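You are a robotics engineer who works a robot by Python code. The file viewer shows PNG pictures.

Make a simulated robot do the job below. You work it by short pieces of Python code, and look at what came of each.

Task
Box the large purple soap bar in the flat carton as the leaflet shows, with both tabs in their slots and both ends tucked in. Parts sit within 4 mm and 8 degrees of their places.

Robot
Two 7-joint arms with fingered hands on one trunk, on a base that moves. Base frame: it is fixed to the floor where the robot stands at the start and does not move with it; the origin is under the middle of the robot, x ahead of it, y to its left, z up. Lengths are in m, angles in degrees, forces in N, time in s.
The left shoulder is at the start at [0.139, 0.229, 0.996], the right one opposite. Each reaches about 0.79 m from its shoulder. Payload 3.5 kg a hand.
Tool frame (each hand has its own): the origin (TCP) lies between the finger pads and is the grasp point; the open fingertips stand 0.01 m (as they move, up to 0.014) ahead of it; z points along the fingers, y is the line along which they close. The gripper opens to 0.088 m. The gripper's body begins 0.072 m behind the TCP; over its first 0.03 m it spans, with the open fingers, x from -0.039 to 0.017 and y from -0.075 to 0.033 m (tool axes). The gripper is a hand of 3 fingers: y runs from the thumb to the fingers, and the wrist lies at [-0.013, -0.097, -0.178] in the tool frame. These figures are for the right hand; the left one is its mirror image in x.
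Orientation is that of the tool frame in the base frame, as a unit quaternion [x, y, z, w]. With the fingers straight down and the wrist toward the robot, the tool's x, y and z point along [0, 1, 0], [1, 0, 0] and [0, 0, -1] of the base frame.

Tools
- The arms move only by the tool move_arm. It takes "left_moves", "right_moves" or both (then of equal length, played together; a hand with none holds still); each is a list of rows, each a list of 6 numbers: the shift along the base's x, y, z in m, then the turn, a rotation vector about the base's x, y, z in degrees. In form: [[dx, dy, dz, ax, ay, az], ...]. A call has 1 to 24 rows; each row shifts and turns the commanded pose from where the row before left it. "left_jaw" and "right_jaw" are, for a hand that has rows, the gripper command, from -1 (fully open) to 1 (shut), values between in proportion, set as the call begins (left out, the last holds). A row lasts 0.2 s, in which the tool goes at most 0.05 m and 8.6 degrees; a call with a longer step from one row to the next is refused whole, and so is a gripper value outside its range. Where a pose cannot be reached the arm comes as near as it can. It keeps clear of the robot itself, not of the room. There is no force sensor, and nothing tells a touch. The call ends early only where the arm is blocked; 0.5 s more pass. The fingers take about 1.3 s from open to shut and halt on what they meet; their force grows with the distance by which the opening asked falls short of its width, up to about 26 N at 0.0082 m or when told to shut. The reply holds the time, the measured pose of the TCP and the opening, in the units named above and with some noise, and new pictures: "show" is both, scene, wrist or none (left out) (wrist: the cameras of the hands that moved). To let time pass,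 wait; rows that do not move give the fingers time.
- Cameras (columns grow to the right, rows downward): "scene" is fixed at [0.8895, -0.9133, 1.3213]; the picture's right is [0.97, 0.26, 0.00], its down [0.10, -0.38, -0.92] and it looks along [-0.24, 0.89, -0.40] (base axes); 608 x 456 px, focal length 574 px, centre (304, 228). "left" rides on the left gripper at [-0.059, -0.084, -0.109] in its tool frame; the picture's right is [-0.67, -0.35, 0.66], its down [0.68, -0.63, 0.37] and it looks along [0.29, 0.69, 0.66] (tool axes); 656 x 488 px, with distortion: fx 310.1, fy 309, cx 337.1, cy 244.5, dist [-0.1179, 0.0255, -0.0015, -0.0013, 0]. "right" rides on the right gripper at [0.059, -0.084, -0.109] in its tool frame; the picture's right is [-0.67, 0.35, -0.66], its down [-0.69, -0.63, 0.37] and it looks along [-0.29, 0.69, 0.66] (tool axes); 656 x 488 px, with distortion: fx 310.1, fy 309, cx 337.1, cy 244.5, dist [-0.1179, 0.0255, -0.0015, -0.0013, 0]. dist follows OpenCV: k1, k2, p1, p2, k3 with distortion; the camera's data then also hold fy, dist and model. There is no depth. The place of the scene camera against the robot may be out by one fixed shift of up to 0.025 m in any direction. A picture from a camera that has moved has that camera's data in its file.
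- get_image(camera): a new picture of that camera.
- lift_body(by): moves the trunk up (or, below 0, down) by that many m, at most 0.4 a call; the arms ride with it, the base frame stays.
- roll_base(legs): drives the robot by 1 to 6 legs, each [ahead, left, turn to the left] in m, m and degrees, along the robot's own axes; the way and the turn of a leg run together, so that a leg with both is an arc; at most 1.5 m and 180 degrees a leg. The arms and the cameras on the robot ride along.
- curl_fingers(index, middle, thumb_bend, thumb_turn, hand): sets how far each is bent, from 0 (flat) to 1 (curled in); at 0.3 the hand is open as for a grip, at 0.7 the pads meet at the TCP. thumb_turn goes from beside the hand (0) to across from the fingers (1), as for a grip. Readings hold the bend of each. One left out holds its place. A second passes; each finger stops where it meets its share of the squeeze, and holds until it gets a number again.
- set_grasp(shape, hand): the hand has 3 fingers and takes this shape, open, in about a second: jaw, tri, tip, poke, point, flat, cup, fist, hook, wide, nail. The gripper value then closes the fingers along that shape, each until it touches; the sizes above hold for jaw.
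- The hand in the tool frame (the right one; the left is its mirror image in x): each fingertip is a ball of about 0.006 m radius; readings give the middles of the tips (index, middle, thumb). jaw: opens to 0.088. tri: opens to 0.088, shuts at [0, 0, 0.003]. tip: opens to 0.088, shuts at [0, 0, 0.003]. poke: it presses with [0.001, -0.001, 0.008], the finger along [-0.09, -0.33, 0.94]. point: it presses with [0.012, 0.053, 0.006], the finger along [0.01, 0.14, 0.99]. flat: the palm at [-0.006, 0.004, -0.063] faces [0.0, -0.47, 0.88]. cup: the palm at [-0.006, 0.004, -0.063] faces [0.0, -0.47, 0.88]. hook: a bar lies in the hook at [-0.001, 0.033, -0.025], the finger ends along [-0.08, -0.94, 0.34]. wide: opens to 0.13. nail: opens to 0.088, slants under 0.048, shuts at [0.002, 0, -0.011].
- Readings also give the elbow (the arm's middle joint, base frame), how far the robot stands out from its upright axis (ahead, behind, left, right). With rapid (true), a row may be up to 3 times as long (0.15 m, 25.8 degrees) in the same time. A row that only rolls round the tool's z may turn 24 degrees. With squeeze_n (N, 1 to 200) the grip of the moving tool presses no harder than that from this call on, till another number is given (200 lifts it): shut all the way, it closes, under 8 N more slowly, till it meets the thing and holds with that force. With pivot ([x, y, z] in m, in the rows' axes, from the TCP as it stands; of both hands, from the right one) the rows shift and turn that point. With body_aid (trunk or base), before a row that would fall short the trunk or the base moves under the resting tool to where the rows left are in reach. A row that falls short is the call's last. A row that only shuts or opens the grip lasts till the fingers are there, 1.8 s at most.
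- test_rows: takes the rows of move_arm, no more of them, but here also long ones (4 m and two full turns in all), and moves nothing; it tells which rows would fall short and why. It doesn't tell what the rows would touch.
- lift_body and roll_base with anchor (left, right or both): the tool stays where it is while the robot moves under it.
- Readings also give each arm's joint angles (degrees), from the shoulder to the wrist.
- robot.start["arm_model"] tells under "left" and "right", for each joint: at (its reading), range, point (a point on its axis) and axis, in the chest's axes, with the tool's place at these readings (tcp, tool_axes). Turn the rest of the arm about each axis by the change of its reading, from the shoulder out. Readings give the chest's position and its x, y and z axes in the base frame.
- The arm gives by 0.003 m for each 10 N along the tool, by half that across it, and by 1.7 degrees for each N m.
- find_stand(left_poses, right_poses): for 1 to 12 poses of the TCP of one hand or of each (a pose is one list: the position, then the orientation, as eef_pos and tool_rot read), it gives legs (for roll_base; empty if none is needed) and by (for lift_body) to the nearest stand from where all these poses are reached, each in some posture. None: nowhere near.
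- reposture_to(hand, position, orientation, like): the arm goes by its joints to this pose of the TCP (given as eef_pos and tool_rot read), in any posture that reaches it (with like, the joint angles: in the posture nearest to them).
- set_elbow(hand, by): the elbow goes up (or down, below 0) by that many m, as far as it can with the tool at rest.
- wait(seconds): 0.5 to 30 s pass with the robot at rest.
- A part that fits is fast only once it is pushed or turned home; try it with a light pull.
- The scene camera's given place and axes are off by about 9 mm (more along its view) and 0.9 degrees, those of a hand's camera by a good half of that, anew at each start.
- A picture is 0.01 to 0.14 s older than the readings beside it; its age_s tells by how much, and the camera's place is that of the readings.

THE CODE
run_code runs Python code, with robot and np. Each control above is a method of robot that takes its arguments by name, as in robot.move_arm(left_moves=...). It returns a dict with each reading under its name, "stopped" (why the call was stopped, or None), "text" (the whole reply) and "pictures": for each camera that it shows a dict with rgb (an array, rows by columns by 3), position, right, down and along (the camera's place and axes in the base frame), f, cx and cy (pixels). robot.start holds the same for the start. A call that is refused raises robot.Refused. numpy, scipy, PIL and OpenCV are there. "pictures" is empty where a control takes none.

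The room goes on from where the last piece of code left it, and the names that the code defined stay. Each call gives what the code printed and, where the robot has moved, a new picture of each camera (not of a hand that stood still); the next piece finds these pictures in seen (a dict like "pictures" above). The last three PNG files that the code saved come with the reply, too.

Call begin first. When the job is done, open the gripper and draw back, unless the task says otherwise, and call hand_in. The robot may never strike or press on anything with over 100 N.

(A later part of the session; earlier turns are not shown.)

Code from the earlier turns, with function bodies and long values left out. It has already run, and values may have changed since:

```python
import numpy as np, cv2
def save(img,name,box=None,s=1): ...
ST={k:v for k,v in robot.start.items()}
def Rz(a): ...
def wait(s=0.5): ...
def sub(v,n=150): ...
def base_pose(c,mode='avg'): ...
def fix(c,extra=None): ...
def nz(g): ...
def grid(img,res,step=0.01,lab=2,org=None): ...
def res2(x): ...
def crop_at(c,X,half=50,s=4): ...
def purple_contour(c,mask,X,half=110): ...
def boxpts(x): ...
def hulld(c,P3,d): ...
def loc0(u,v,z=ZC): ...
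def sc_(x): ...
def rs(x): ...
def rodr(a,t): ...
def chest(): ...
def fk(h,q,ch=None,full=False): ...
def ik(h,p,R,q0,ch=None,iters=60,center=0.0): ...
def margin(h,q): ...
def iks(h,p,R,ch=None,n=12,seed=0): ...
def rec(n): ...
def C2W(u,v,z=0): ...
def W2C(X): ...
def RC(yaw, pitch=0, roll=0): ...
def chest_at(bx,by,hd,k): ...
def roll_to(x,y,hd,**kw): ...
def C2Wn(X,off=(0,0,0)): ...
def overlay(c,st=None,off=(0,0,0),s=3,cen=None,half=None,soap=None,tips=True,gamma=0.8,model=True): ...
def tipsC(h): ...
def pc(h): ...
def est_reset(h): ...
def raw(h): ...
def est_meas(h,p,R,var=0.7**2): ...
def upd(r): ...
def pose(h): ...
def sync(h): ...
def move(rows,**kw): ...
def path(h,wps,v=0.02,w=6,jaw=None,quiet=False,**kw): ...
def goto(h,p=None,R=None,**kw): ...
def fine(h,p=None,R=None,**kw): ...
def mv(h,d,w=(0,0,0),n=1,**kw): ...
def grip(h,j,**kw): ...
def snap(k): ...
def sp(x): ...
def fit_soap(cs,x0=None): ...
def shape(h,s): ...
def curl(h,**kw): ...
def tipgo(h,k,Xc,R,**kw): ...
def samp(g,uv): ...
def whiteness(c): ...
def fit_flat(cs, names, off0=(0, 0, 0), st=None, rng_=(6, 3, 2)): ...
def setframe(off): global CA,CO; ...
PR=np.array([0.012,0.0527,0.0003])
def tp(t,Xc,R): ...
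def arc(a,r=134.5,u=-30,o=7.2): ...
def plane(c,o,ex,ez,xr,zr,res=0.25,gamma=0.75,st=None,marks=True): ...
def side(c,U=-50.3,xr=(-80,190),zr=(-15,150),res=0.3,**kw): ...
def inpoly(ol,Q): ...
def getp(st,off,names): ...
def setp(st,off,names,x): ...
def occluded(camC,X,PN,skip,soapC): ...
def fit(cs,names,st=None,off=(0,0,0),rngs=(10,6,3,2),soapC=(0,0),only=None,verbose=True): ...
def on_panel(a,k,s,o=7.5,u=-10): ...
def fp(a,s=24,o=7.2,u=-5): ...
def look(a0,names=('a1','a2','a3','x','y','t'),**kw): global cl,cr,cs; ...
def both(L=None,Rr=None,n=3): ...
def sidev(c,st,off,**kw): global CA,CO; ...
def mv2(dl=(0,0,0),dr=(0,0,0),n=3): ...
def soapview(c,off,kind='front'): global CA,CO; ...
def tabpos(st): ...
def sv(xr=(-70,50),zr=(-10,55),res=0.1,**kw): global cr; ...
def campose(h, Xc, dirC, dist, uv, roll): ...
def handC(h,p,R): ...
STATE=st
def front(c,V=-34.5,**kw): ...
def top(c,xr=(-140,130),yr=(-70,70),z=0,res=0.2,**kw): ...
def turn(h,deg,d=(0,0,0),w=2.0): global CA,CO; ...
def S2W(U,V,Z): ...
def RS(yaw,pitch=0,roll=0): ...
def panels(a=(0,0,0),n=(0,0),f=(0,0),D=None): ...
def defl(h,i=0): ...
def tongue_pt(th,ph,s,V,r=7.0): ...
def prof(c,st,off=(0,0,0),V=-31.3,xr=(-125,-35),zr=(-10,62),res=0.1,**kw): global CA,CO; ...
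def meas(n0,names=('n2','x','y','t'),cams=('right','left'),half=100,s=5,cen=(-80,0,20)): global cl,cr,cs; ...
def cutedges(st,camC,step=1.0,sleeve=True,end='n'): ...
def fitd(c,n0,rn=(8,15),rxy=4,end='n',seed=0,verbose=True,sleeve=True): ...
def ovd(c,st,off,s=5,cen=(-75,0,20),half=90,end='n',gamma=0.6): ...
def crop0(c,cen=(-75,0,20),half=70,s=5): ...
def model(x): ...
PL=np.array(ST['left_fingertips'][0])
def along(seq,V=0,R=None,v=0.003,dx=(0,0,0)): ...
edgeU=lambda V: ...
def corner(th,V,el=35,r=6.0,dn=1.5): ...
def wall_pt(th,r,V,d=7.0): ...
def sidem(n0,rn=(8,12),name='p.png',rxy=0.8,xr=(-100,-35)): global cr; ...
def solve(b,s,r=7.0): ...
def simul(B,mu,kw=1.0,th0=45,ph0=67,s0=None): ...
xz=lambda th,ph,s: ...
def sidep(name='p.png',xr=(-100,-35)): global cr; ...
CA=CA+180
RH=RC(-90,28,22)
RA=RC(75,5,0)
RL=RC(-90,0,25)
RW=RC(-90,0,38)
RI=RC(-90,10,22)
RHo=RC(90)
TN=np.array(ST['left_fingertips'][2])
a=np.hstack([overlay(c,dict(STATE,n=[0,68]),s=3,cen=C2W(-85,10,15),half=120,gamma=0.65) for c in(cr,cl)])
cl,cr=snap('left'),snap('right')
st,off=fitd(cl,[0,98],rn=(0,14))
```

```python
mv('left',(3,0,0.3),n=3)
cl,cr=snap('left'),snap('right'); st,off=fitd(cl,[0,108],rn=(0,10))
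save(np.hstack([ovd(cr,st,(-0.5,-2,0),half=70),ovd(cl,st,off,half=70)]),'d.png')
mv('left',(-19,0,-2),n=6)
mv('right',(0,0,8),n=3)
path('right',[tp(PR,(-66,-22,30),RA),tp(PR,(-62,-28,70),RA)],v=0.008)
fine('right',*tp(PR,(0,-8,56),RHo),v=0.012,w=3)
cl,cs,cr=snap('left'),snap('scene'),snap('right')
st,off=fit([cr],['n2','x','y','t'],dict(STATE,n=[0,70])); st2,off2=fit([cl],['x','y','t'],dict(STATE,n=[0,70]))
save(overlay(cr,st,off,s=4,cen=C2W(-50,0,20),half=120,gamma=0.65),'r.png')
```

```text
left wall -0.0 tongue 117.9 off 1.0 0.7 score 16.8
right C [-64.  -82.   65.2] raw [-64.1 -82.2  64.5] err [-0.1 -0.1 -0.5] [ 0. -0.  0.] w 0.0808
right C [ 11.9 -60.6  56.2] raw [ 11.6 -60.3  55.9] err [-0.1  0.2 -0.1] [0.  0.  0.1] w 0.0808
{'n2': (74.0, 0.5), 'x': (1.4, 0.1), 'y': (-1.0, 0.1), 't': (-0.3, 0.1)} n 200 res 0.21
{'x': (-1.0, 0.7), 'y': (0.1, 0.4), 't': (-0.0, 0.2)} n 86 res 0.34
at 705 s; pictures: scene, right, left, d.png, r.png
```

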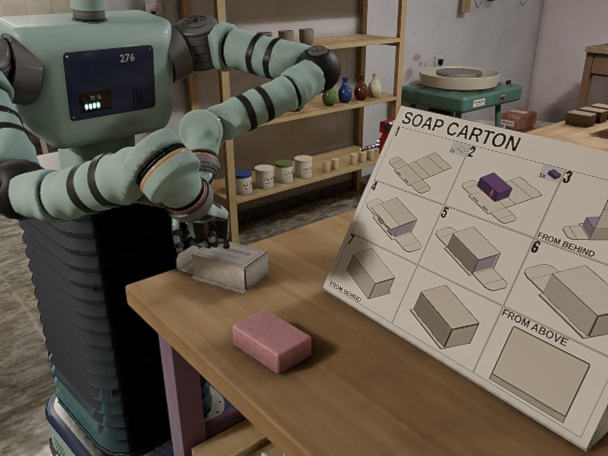

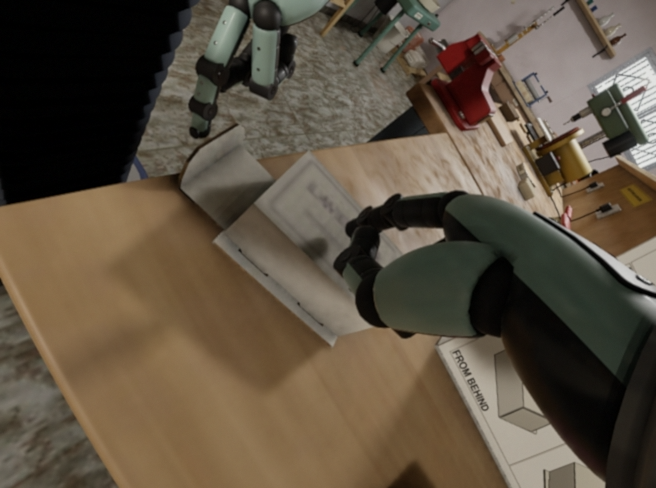

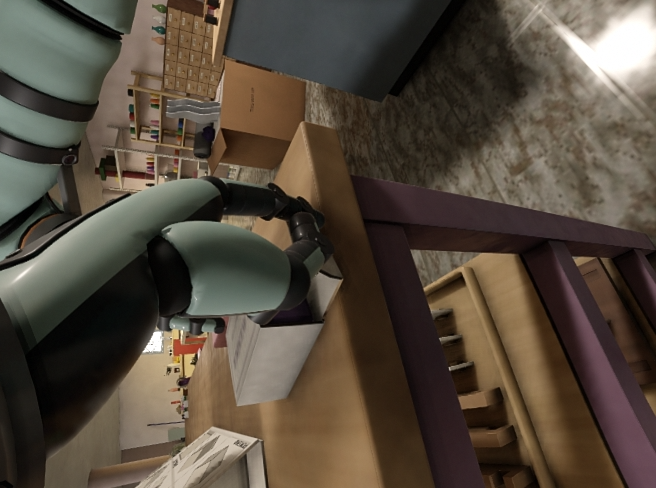

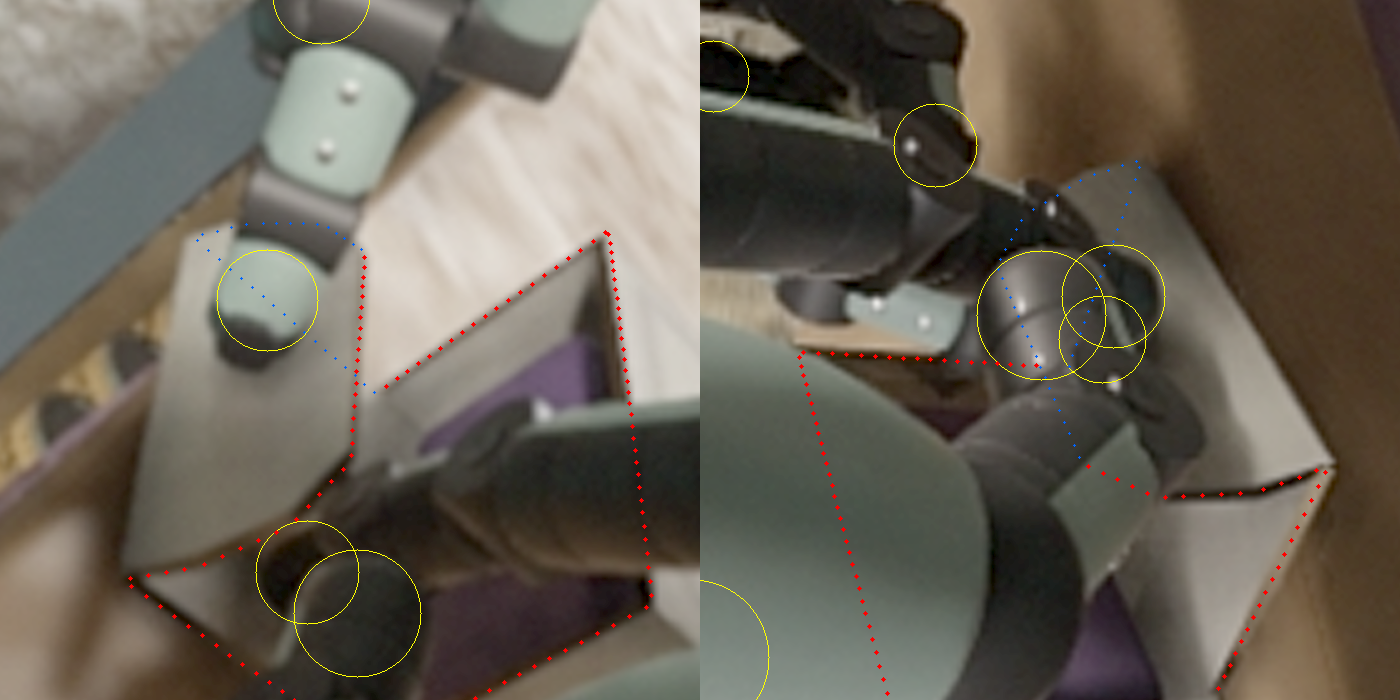

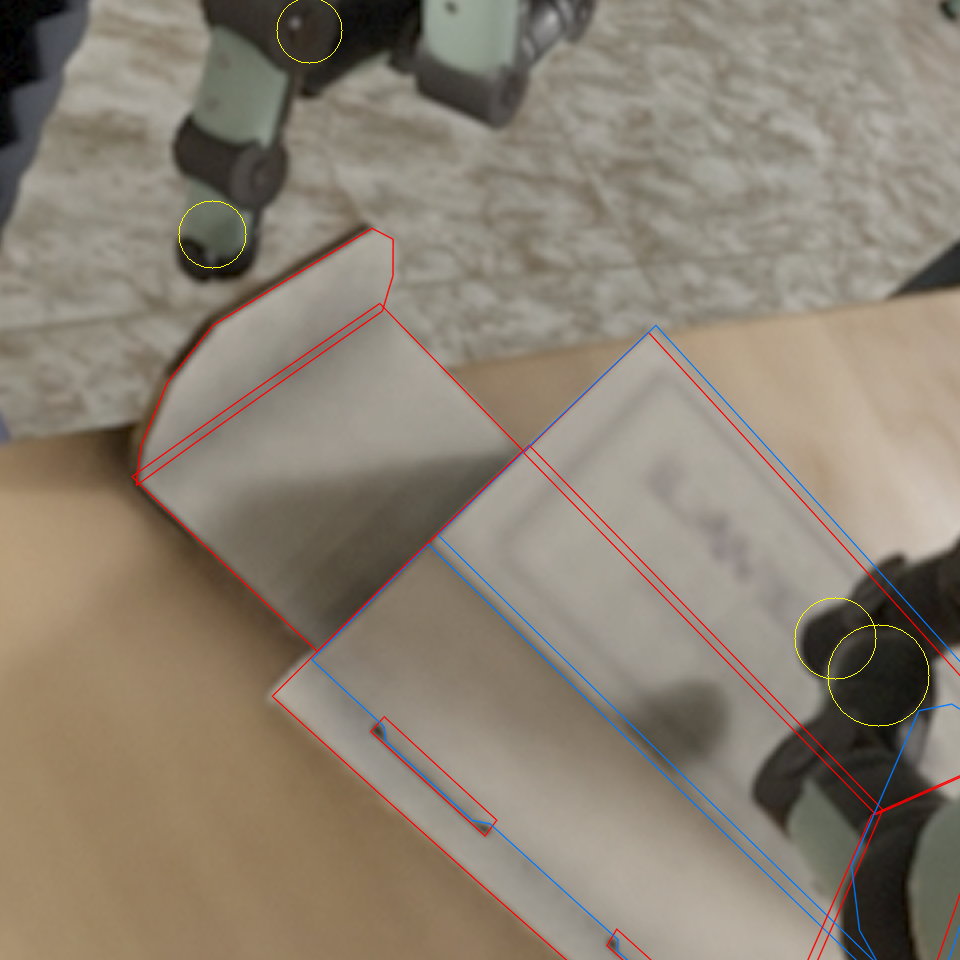

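```python
setframe((0.8,-0.6,-0.2)); STATE['n']=[0,74]
goto('right',*tp(PR,(0,-6,49),RHo),v=0.004)
mv('right',(0,0,-7),n=4); print(defl('right'),W2C(raw('right')[0]).round(1),pc('right'))
goto('left',*tp(PL,(-112,22,15),RW),v=0.006,w=3)
fine('left',*tp(PL,(-99,20,-3.5),RW),v=0.005)
cr=snap('right'); st,off=fit([cr],['n2','x','y'],STATE)
cR0=dict(cr); cR0['position']=cr['position']-Rz(CA).apply([off[0]/1000,off[1]/1000,0])
_=sidep('p0.png')
goto('left',*tp(PL,corner(0,20),RW),v=0.002); print(defl('left'))
path('left',[tp(PL,corner(t,v),RW) for t,v in[(8,20),(16,20),(25,19)]],v=0.002)
st,off=sidem([23,74],rn=(10,8))
```

```text
right C [ 11.8 -58.6  49. ] raw [ 10.4 -58.2  47.9] err [-0.4  0.2 -0.3] [ 0.  0. -0.] w 0.0808
[-0.3  0.3  0.7] [ 12.6 -58.5  45.1] [ 12.5 -58.5  44.6]
left C [-103.4   73.1   21.9] raw [-103.3   72.1   21.5] err [-0.1 -0.5 -0.2] [0.1 0.1 0. ] w 0.0803
left C [-90.3  71.7   4. ] raw [-90.   71.8   5.5] err [0.1 0.  0.4] [-0. -0.  0.] w 0.0803
{'n2': (73.6, 0.5), 'x': (0.4, 0.1), 'y': (0.3, 0.1)} n 185 res 0.25
finger [-99.3  19.   -3. ] [-0.4 -1.   0.1]
left C [-82.1  71.6   3.6] raw [-82.3  71.6   4.4] err [-0.   0.   0.2] [-0. -0.  0.] w 0.0
[-1.  -0.   0.3]
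left C [-78.8  70.6  18.3] raw [-79.   70.6  17.1] err [-0.1  0.  -0.4] [-0.   0.  -0.1] w 0.0806
right wall 18.9 tongue 76.5 off 0.8 -0.8 score 18.1
tip x 31.8 Z 36.2 finger [-88.4  19.   11.5] [-1.  -0.   0.3]
at 714 s; pictures: scene, right, left, p0.png, p.png
```

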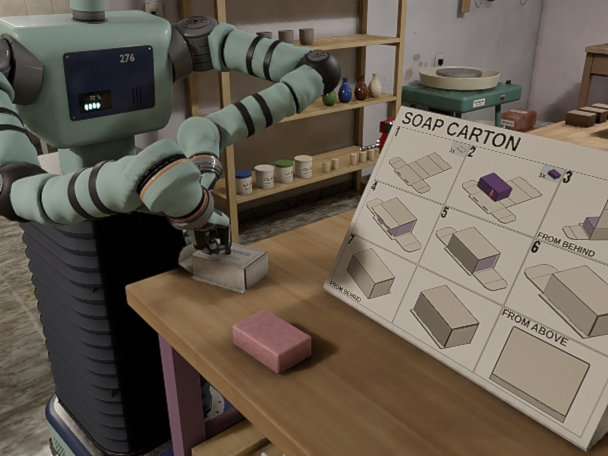

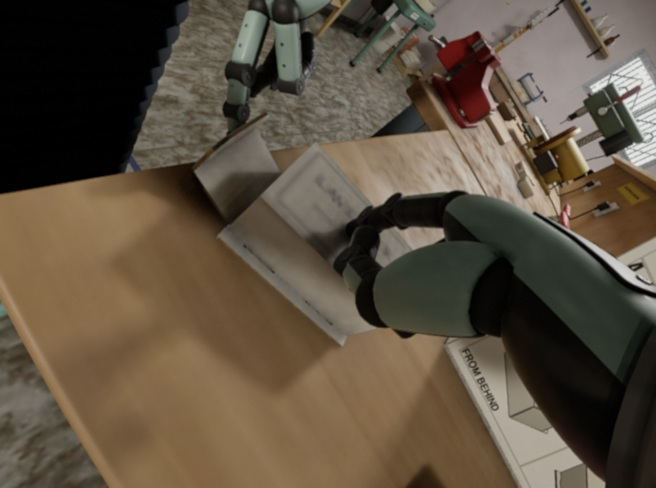

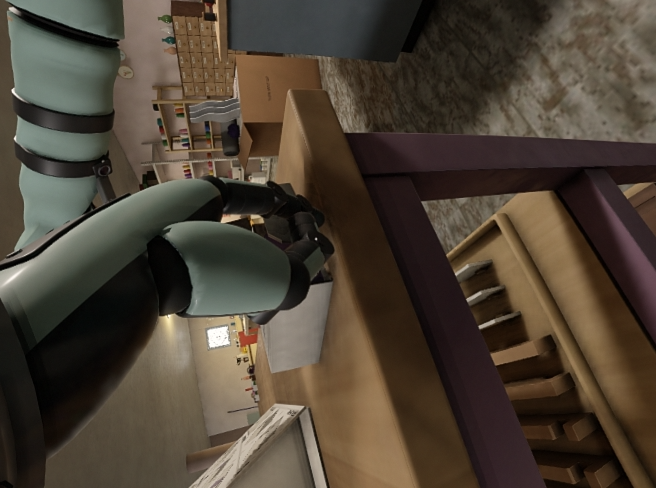

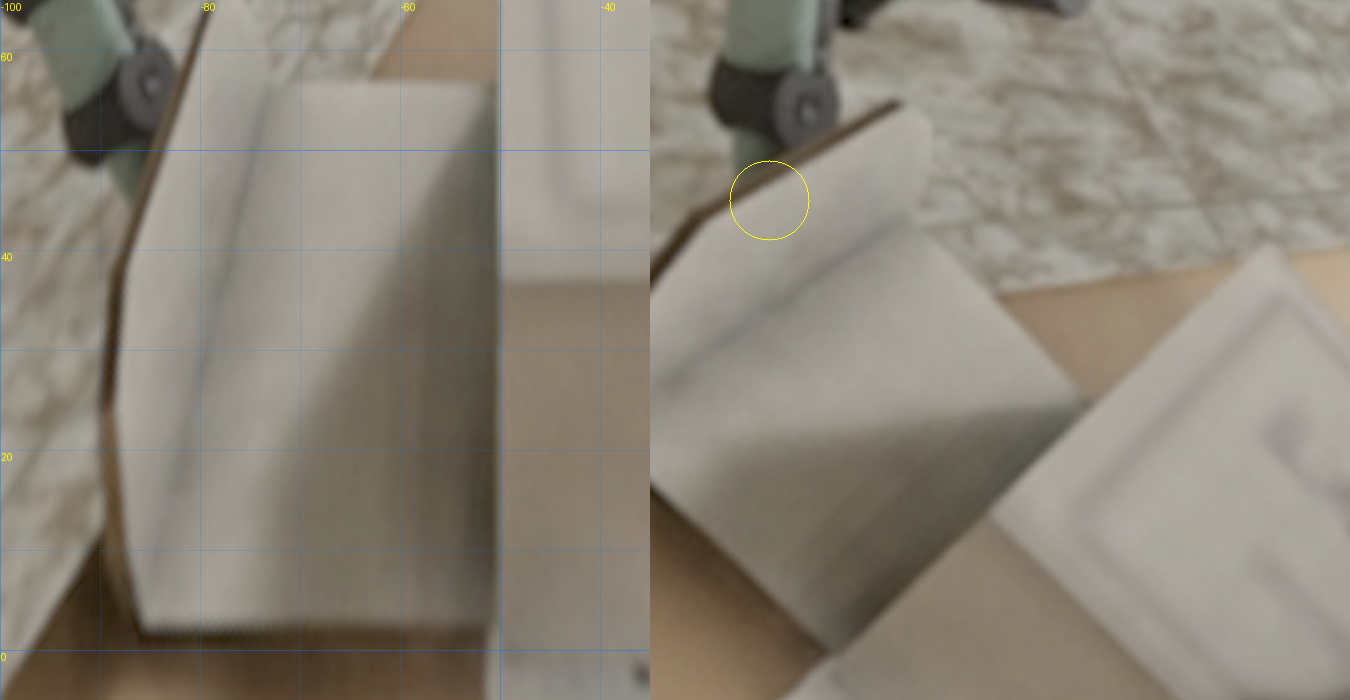

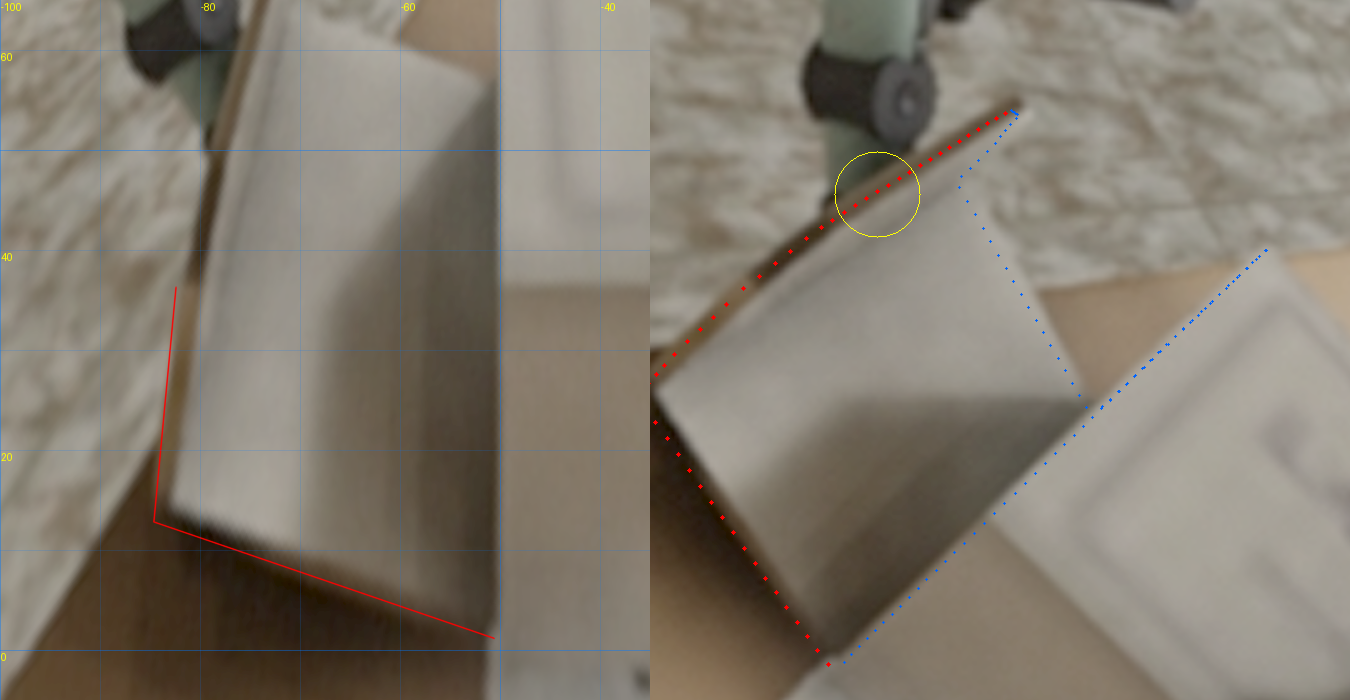

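```python
path('left',[tp(PL,x,RW) for x in[corner(27,19,dn=2.5,r=5.3),corner(35,18,dn=3,r=5.5),corner(45,16,dn=3.5),wall_pt(55,31,13),wall_pt(64,30,11),wall_pt(72,30,10)]],v=0.003)
st,off=sidem([68,73],rn=(10,8))
```

```text
left C [-58.1  61.8  34.8] raw [-58.5  62.4  35.5] err [-0.1  0.2  0.3] [-0.  0. -0.] w 0.0806
right wall 70.0 tongue 71.7 off 0.8 -0.8 score 17.7
tip x -6.2 Z 49.5 finger [-66.3   9.6  28.1] [ 0.4 -0.6  0.4]
at 717 s; pictures: scene, right, left, p.png
```

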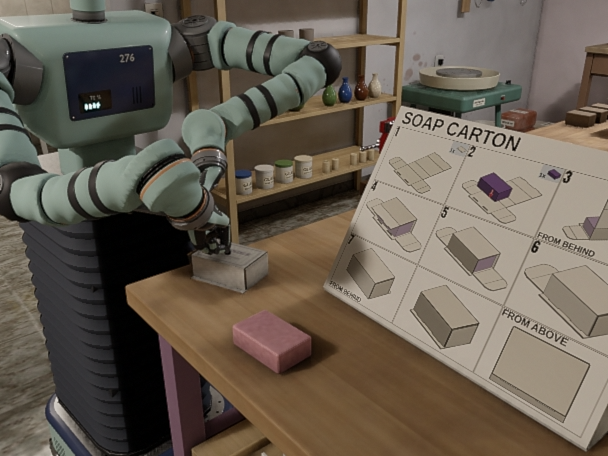

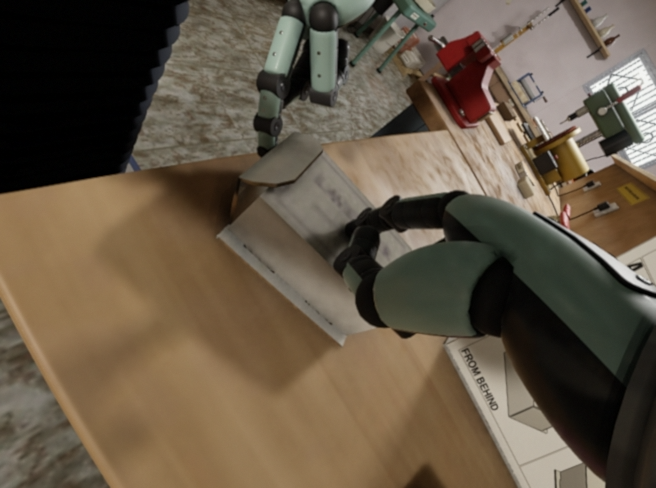

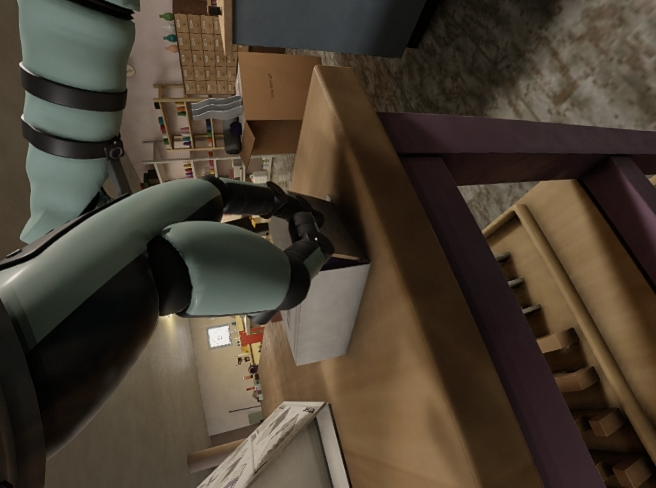

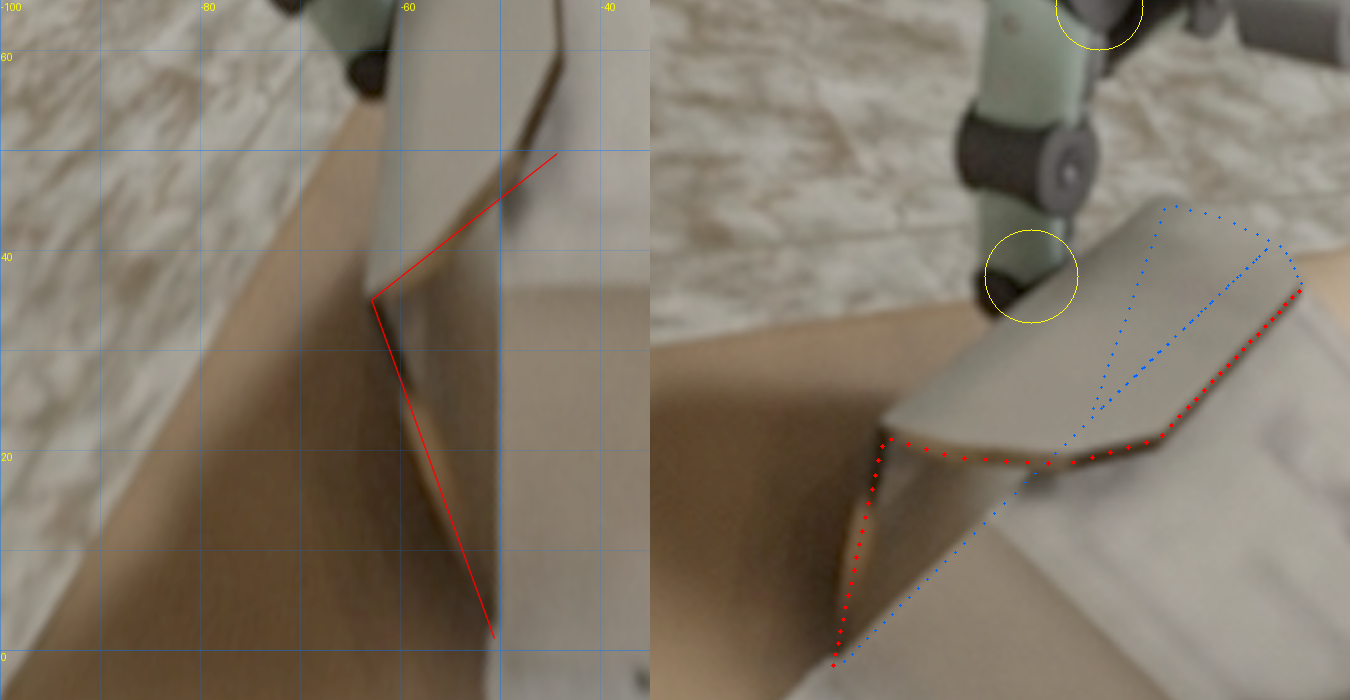

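```python
mv('left',(3.0,0,0.8),n=3)
_=sidep('p0.png')
path('left',[tp(PL,wall_pt(t,30,10,d=8),RW) for t in(62,50,40)]+[tp(PL,(-95,8,25),RW)],v=0.004); wait(0.5)
st,off=sidem([44,73],rn=(10,10))
```

```text
finger [-64.2   9.4  28.4] [-0.6 -0.8 -0.2]
left C [-86.3  59.9  32.4] raw [-86.1  60.4  32.9] err [0.2 0.2 0.3] [-0.1  0.1 -0. ] w 0.0
right wall 46.1 tongue 69.7 off -0.7 -0.8 score 20.5
tip x 14.7 Z 48.2 finger [-94.6   8.   25.8] [ 0.3 -0.3  0.5]
at 722 s; pictures: scene, right, left, p0.png, p.png
```

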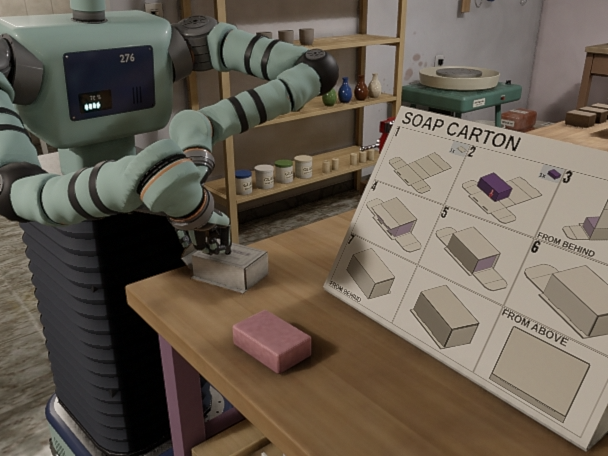

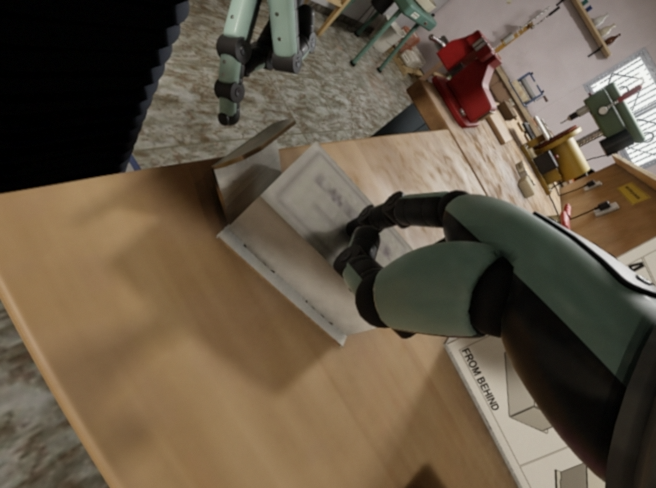

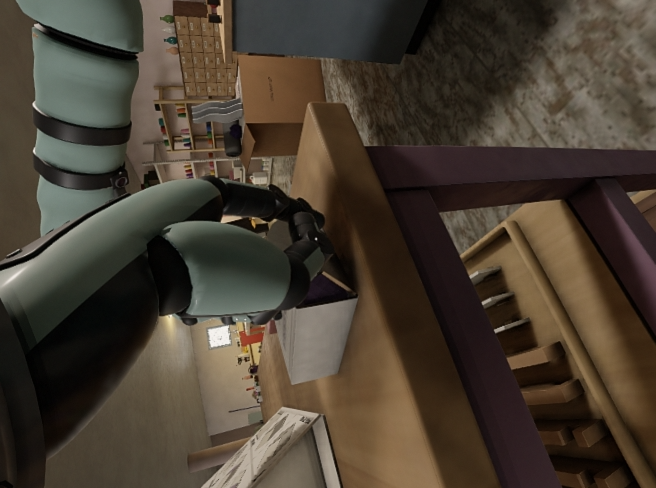

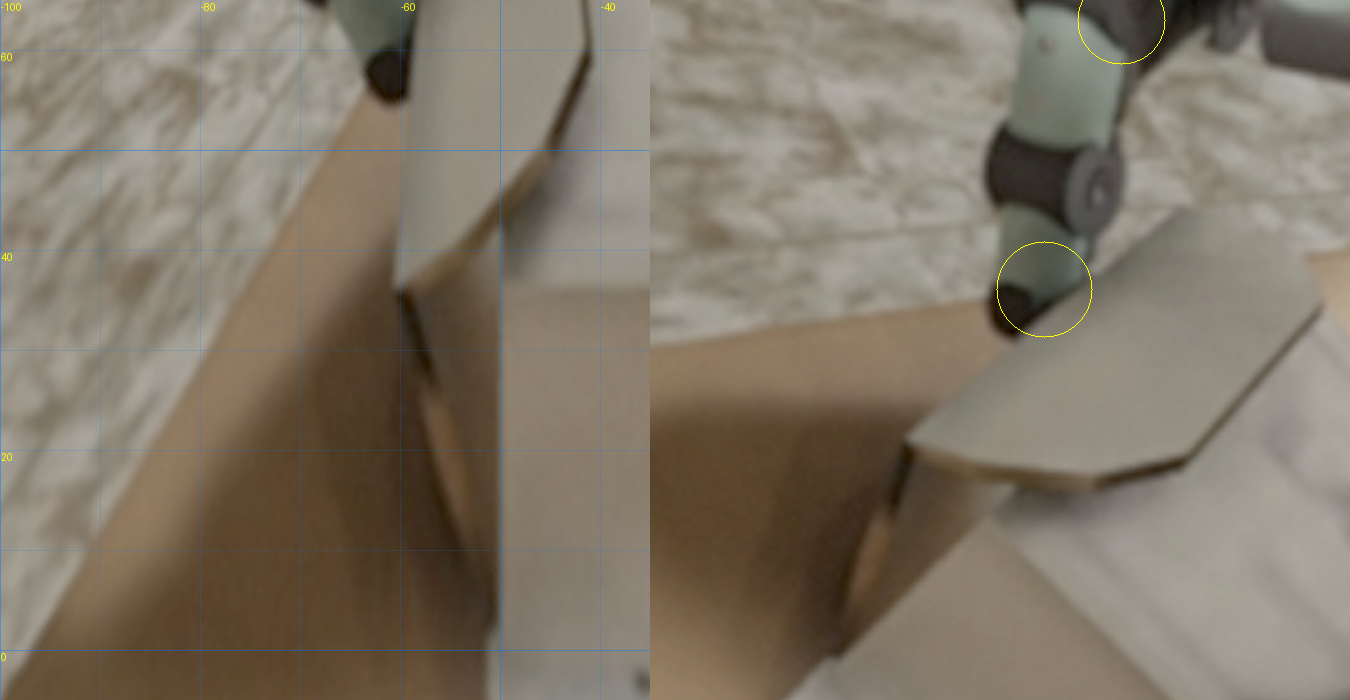

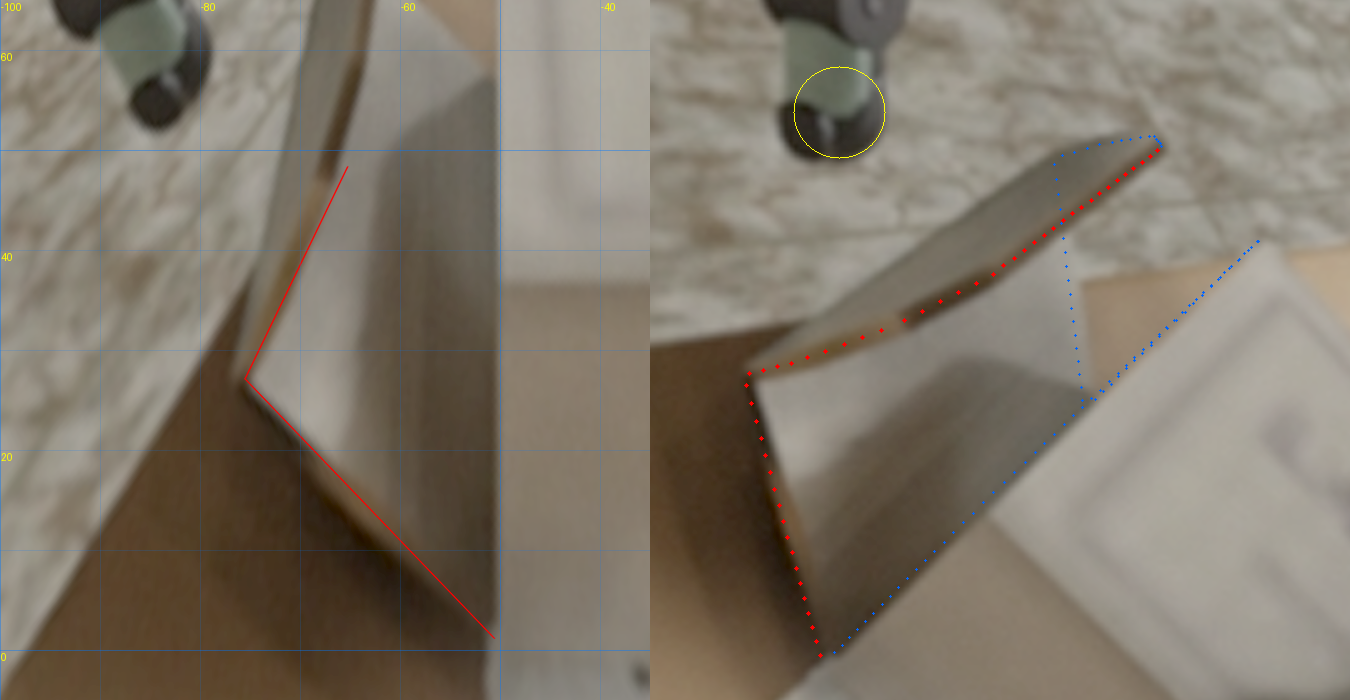

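```python
DX=(0.8,0,0)
path('left',[tp(PL,(-98,4,45),RI)],v=0.005,w=3)
fine('left',*tp(PL,tongue_pt(45,69,17,0,r=12)+DX,RI),v=0.004)
along([(45,69,17),(45,80,15.6),(44,95,14),(43,106,12.9)],R=RI,v=0.0015,dx=DX)
st,off=sidem([46,100],rn=(8,12),name='p0.png')
mv('left',(2.0,0,-2.0),n=3)
st,off=sidem([46,107],rn=(8,12))
```

```text
left C [-88.2  55.5  40.8] raw [-88.7  55.4  41.4] err [-0.4  0.   0.4] [0.1 0.1 0.1] w 0.0
left C [-68.7  51.8  42. ] raw [-67.6  52.6  41.2] err [ 0.4  0.1 -0.2] [ 0. -0. -0.] w 0.0
left C [-58.6  51.4  33.7] raw [-59.   50.8  33.9] err [-0.2 -0.1  0.1] [-0.   0.  -0.1] w 0.0
right wall 46.0 tongue 95.7 off -0.8 -0.8 score 16.7
tip x 6.5 Z 41.5 finger [-67.9  -2.1  39. ] [ 0.9 -1.9  0.7]
right wall 44.1 tongue 102.6 off 0.8 -0.8 score 16.3
tip x 6.1 Z 39.0 finger [-68.2  -0.8  37.6] [-0.9 -0.6  1.1]
at 730 s; pictures: scene, left, p0.png, p.png
```

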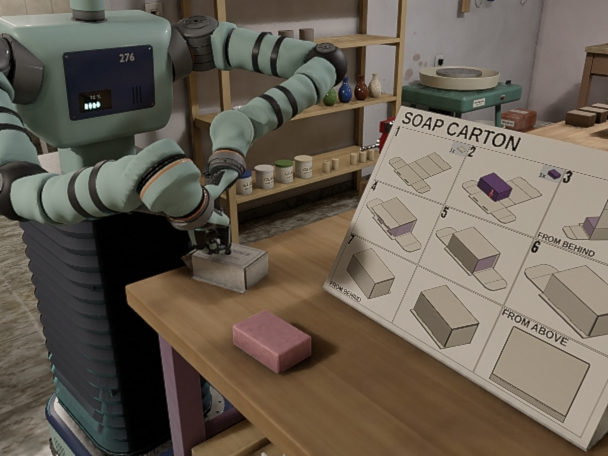

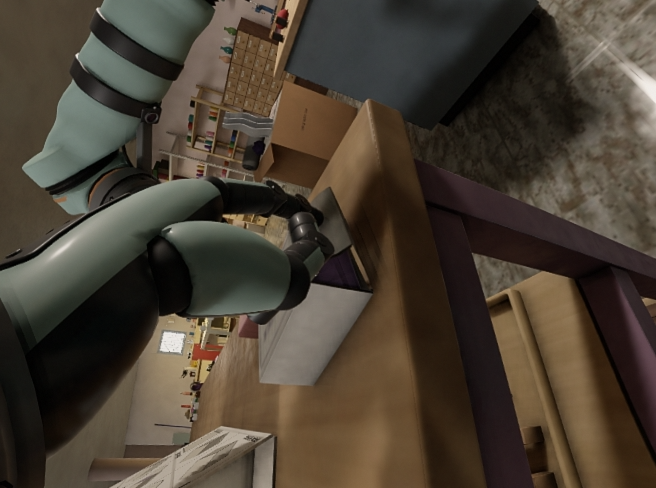

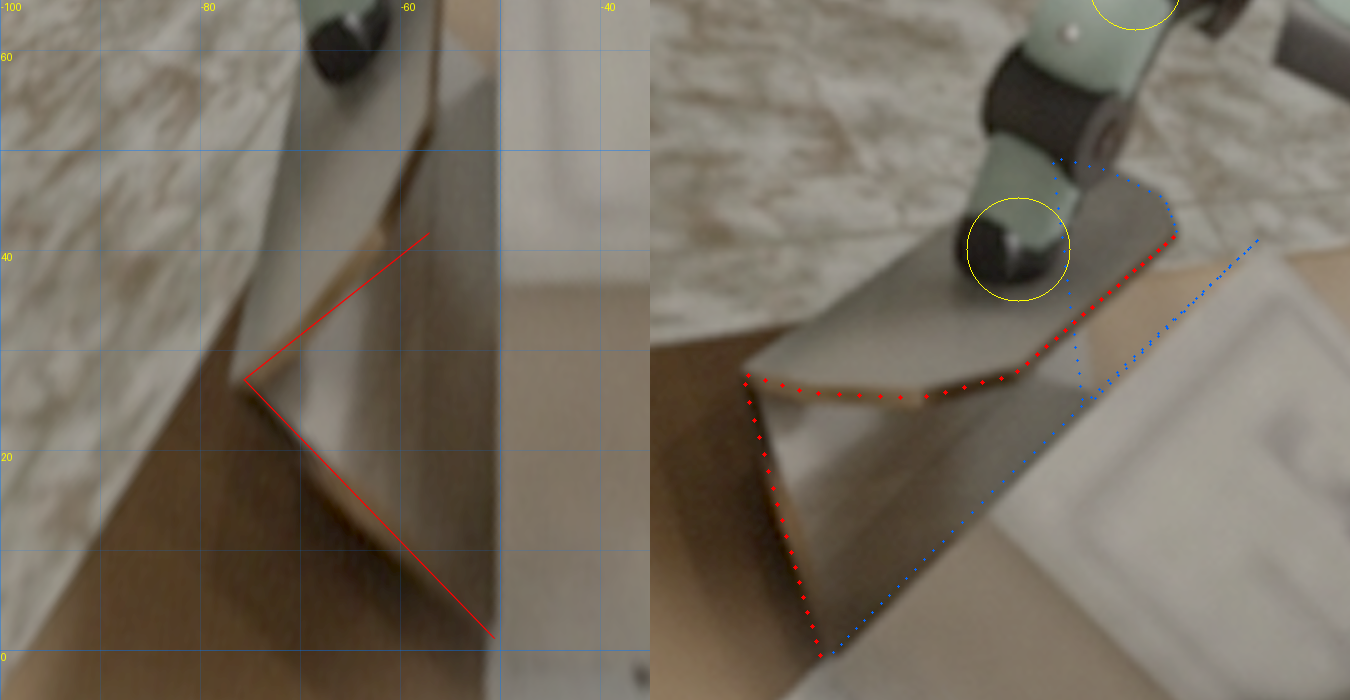

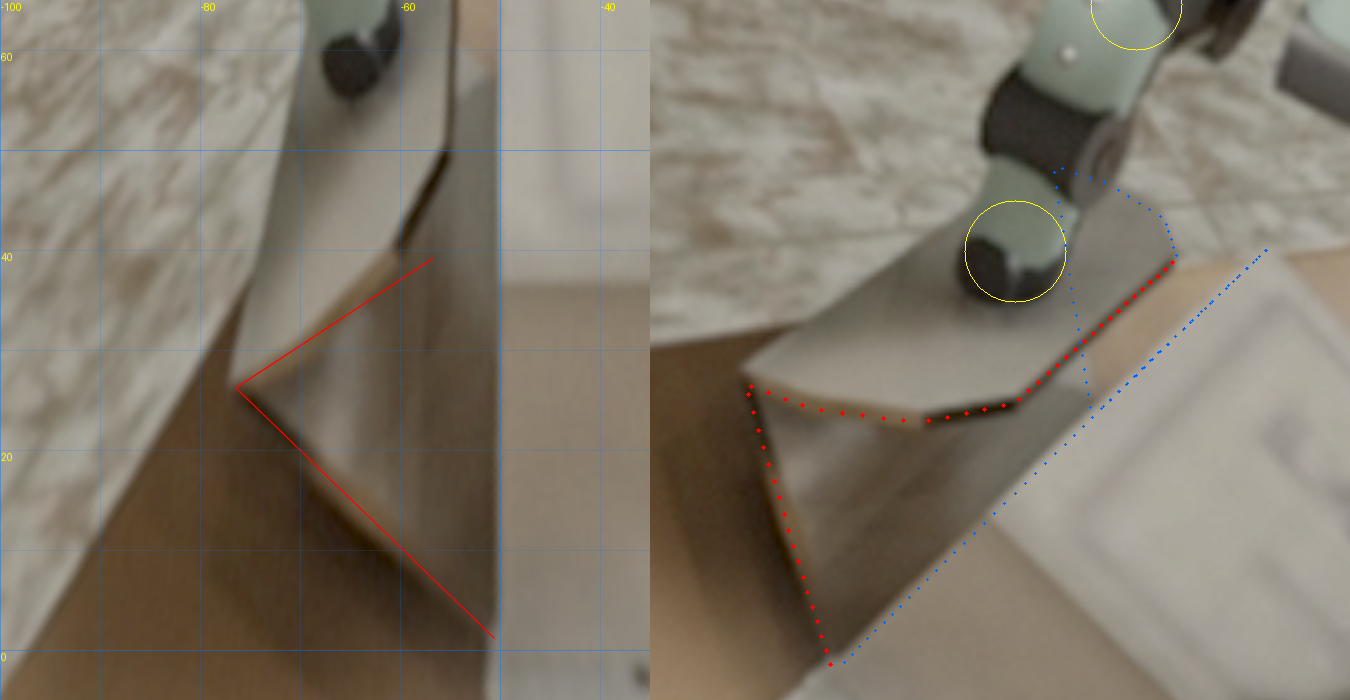

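```python
mv('left',(2.9,0,-1.0),n=3)
st,off=sidem([46,114],rn=(6,10))
```

```text
right wall 45.8 tongue 110.6 off 0.8 -0.8 score 12.6
tip x 3.5 Z 36.3 finger [-65.7  -1.4  36.4] [-1.4 -1.3  0.7]
at 731 s; pictures: scene, left, p.png
```

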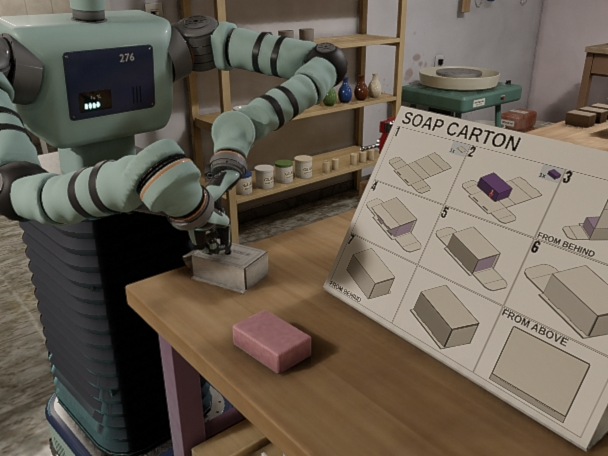

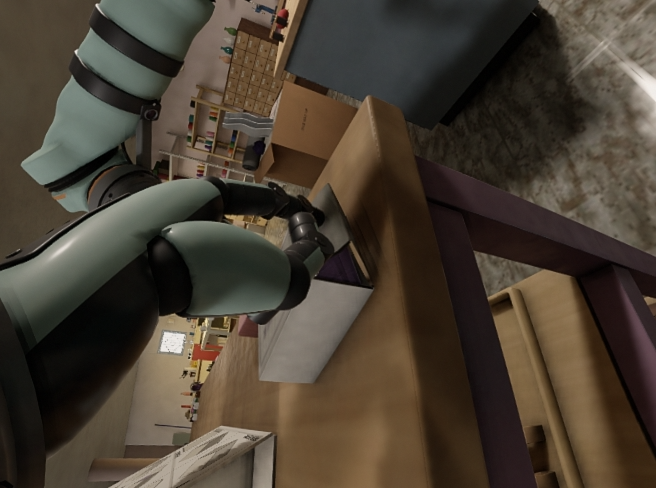

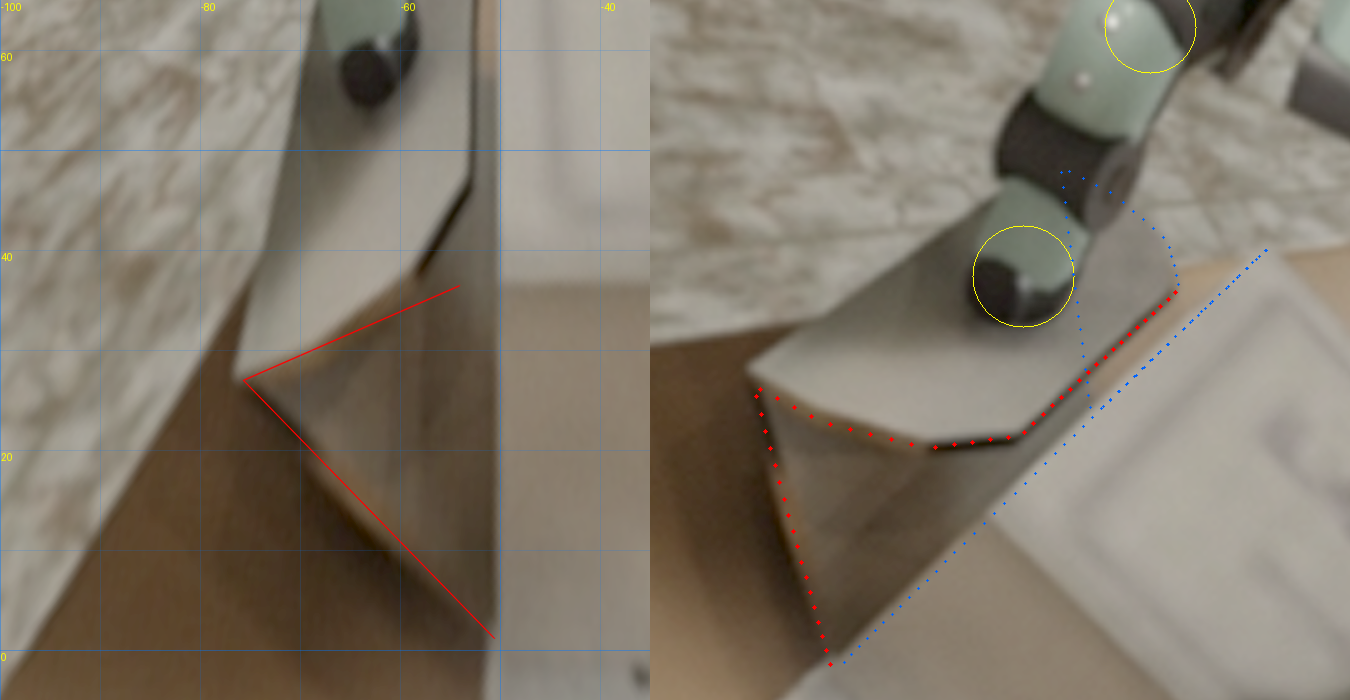

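```python
mv('left',(1.5,0,-0.3),n=2)
st,off=sidem([47,115],rn=(5,8))
```

```text
right wall 47.8 tongue 113.6 off 0.8 -0.6 score 10.8
tip x 1.8 Z 35.2 finger [-64.4  -1.2  36.3] [-1.4 -1.3  0.7]
at 732 s; pictures: scene, p.png
```

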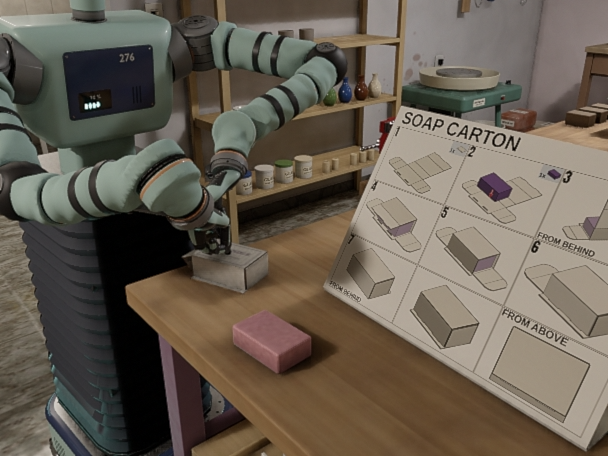

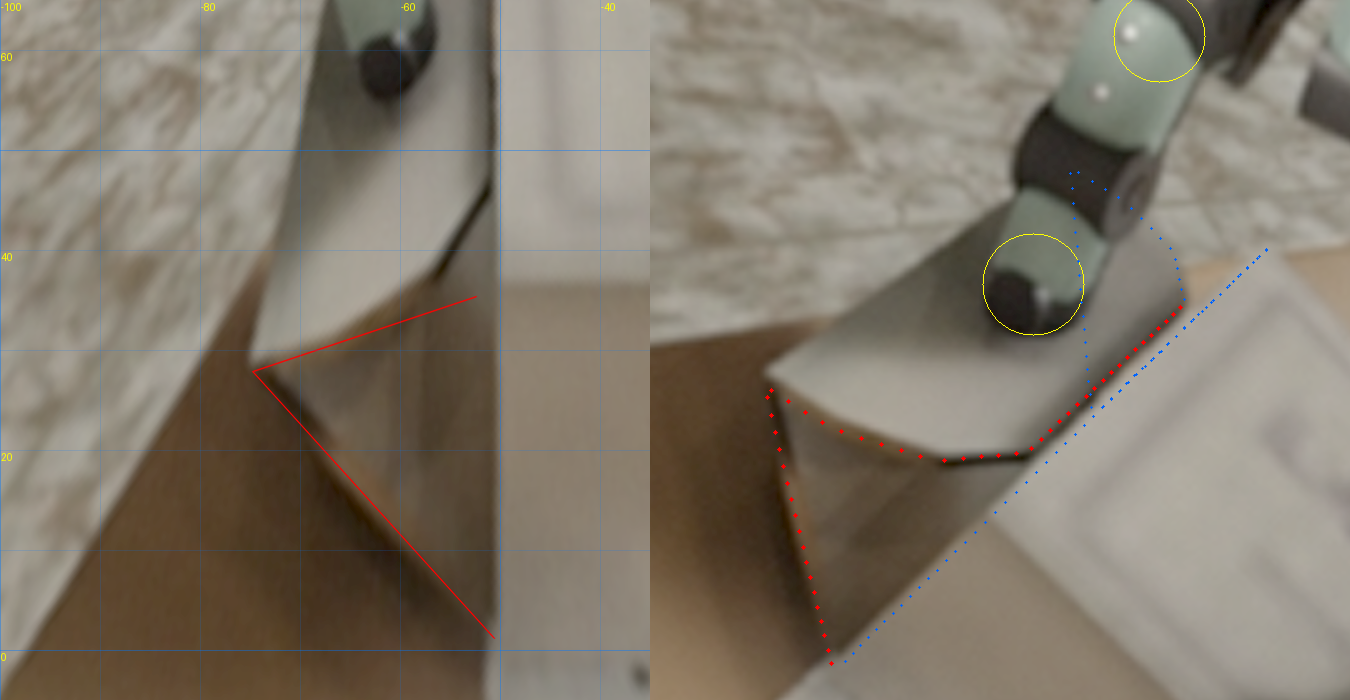

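```python
mv('left',(2.0,0,0.5),n=2); mv('left',(2.2,0,1.7),n=2)
_=sidep()
```

```text
finger [-58.5  -0.5  37.9] [ 0.2 -0.5 -0.1]
at 734 s; pictures: scene, left, p.png
```

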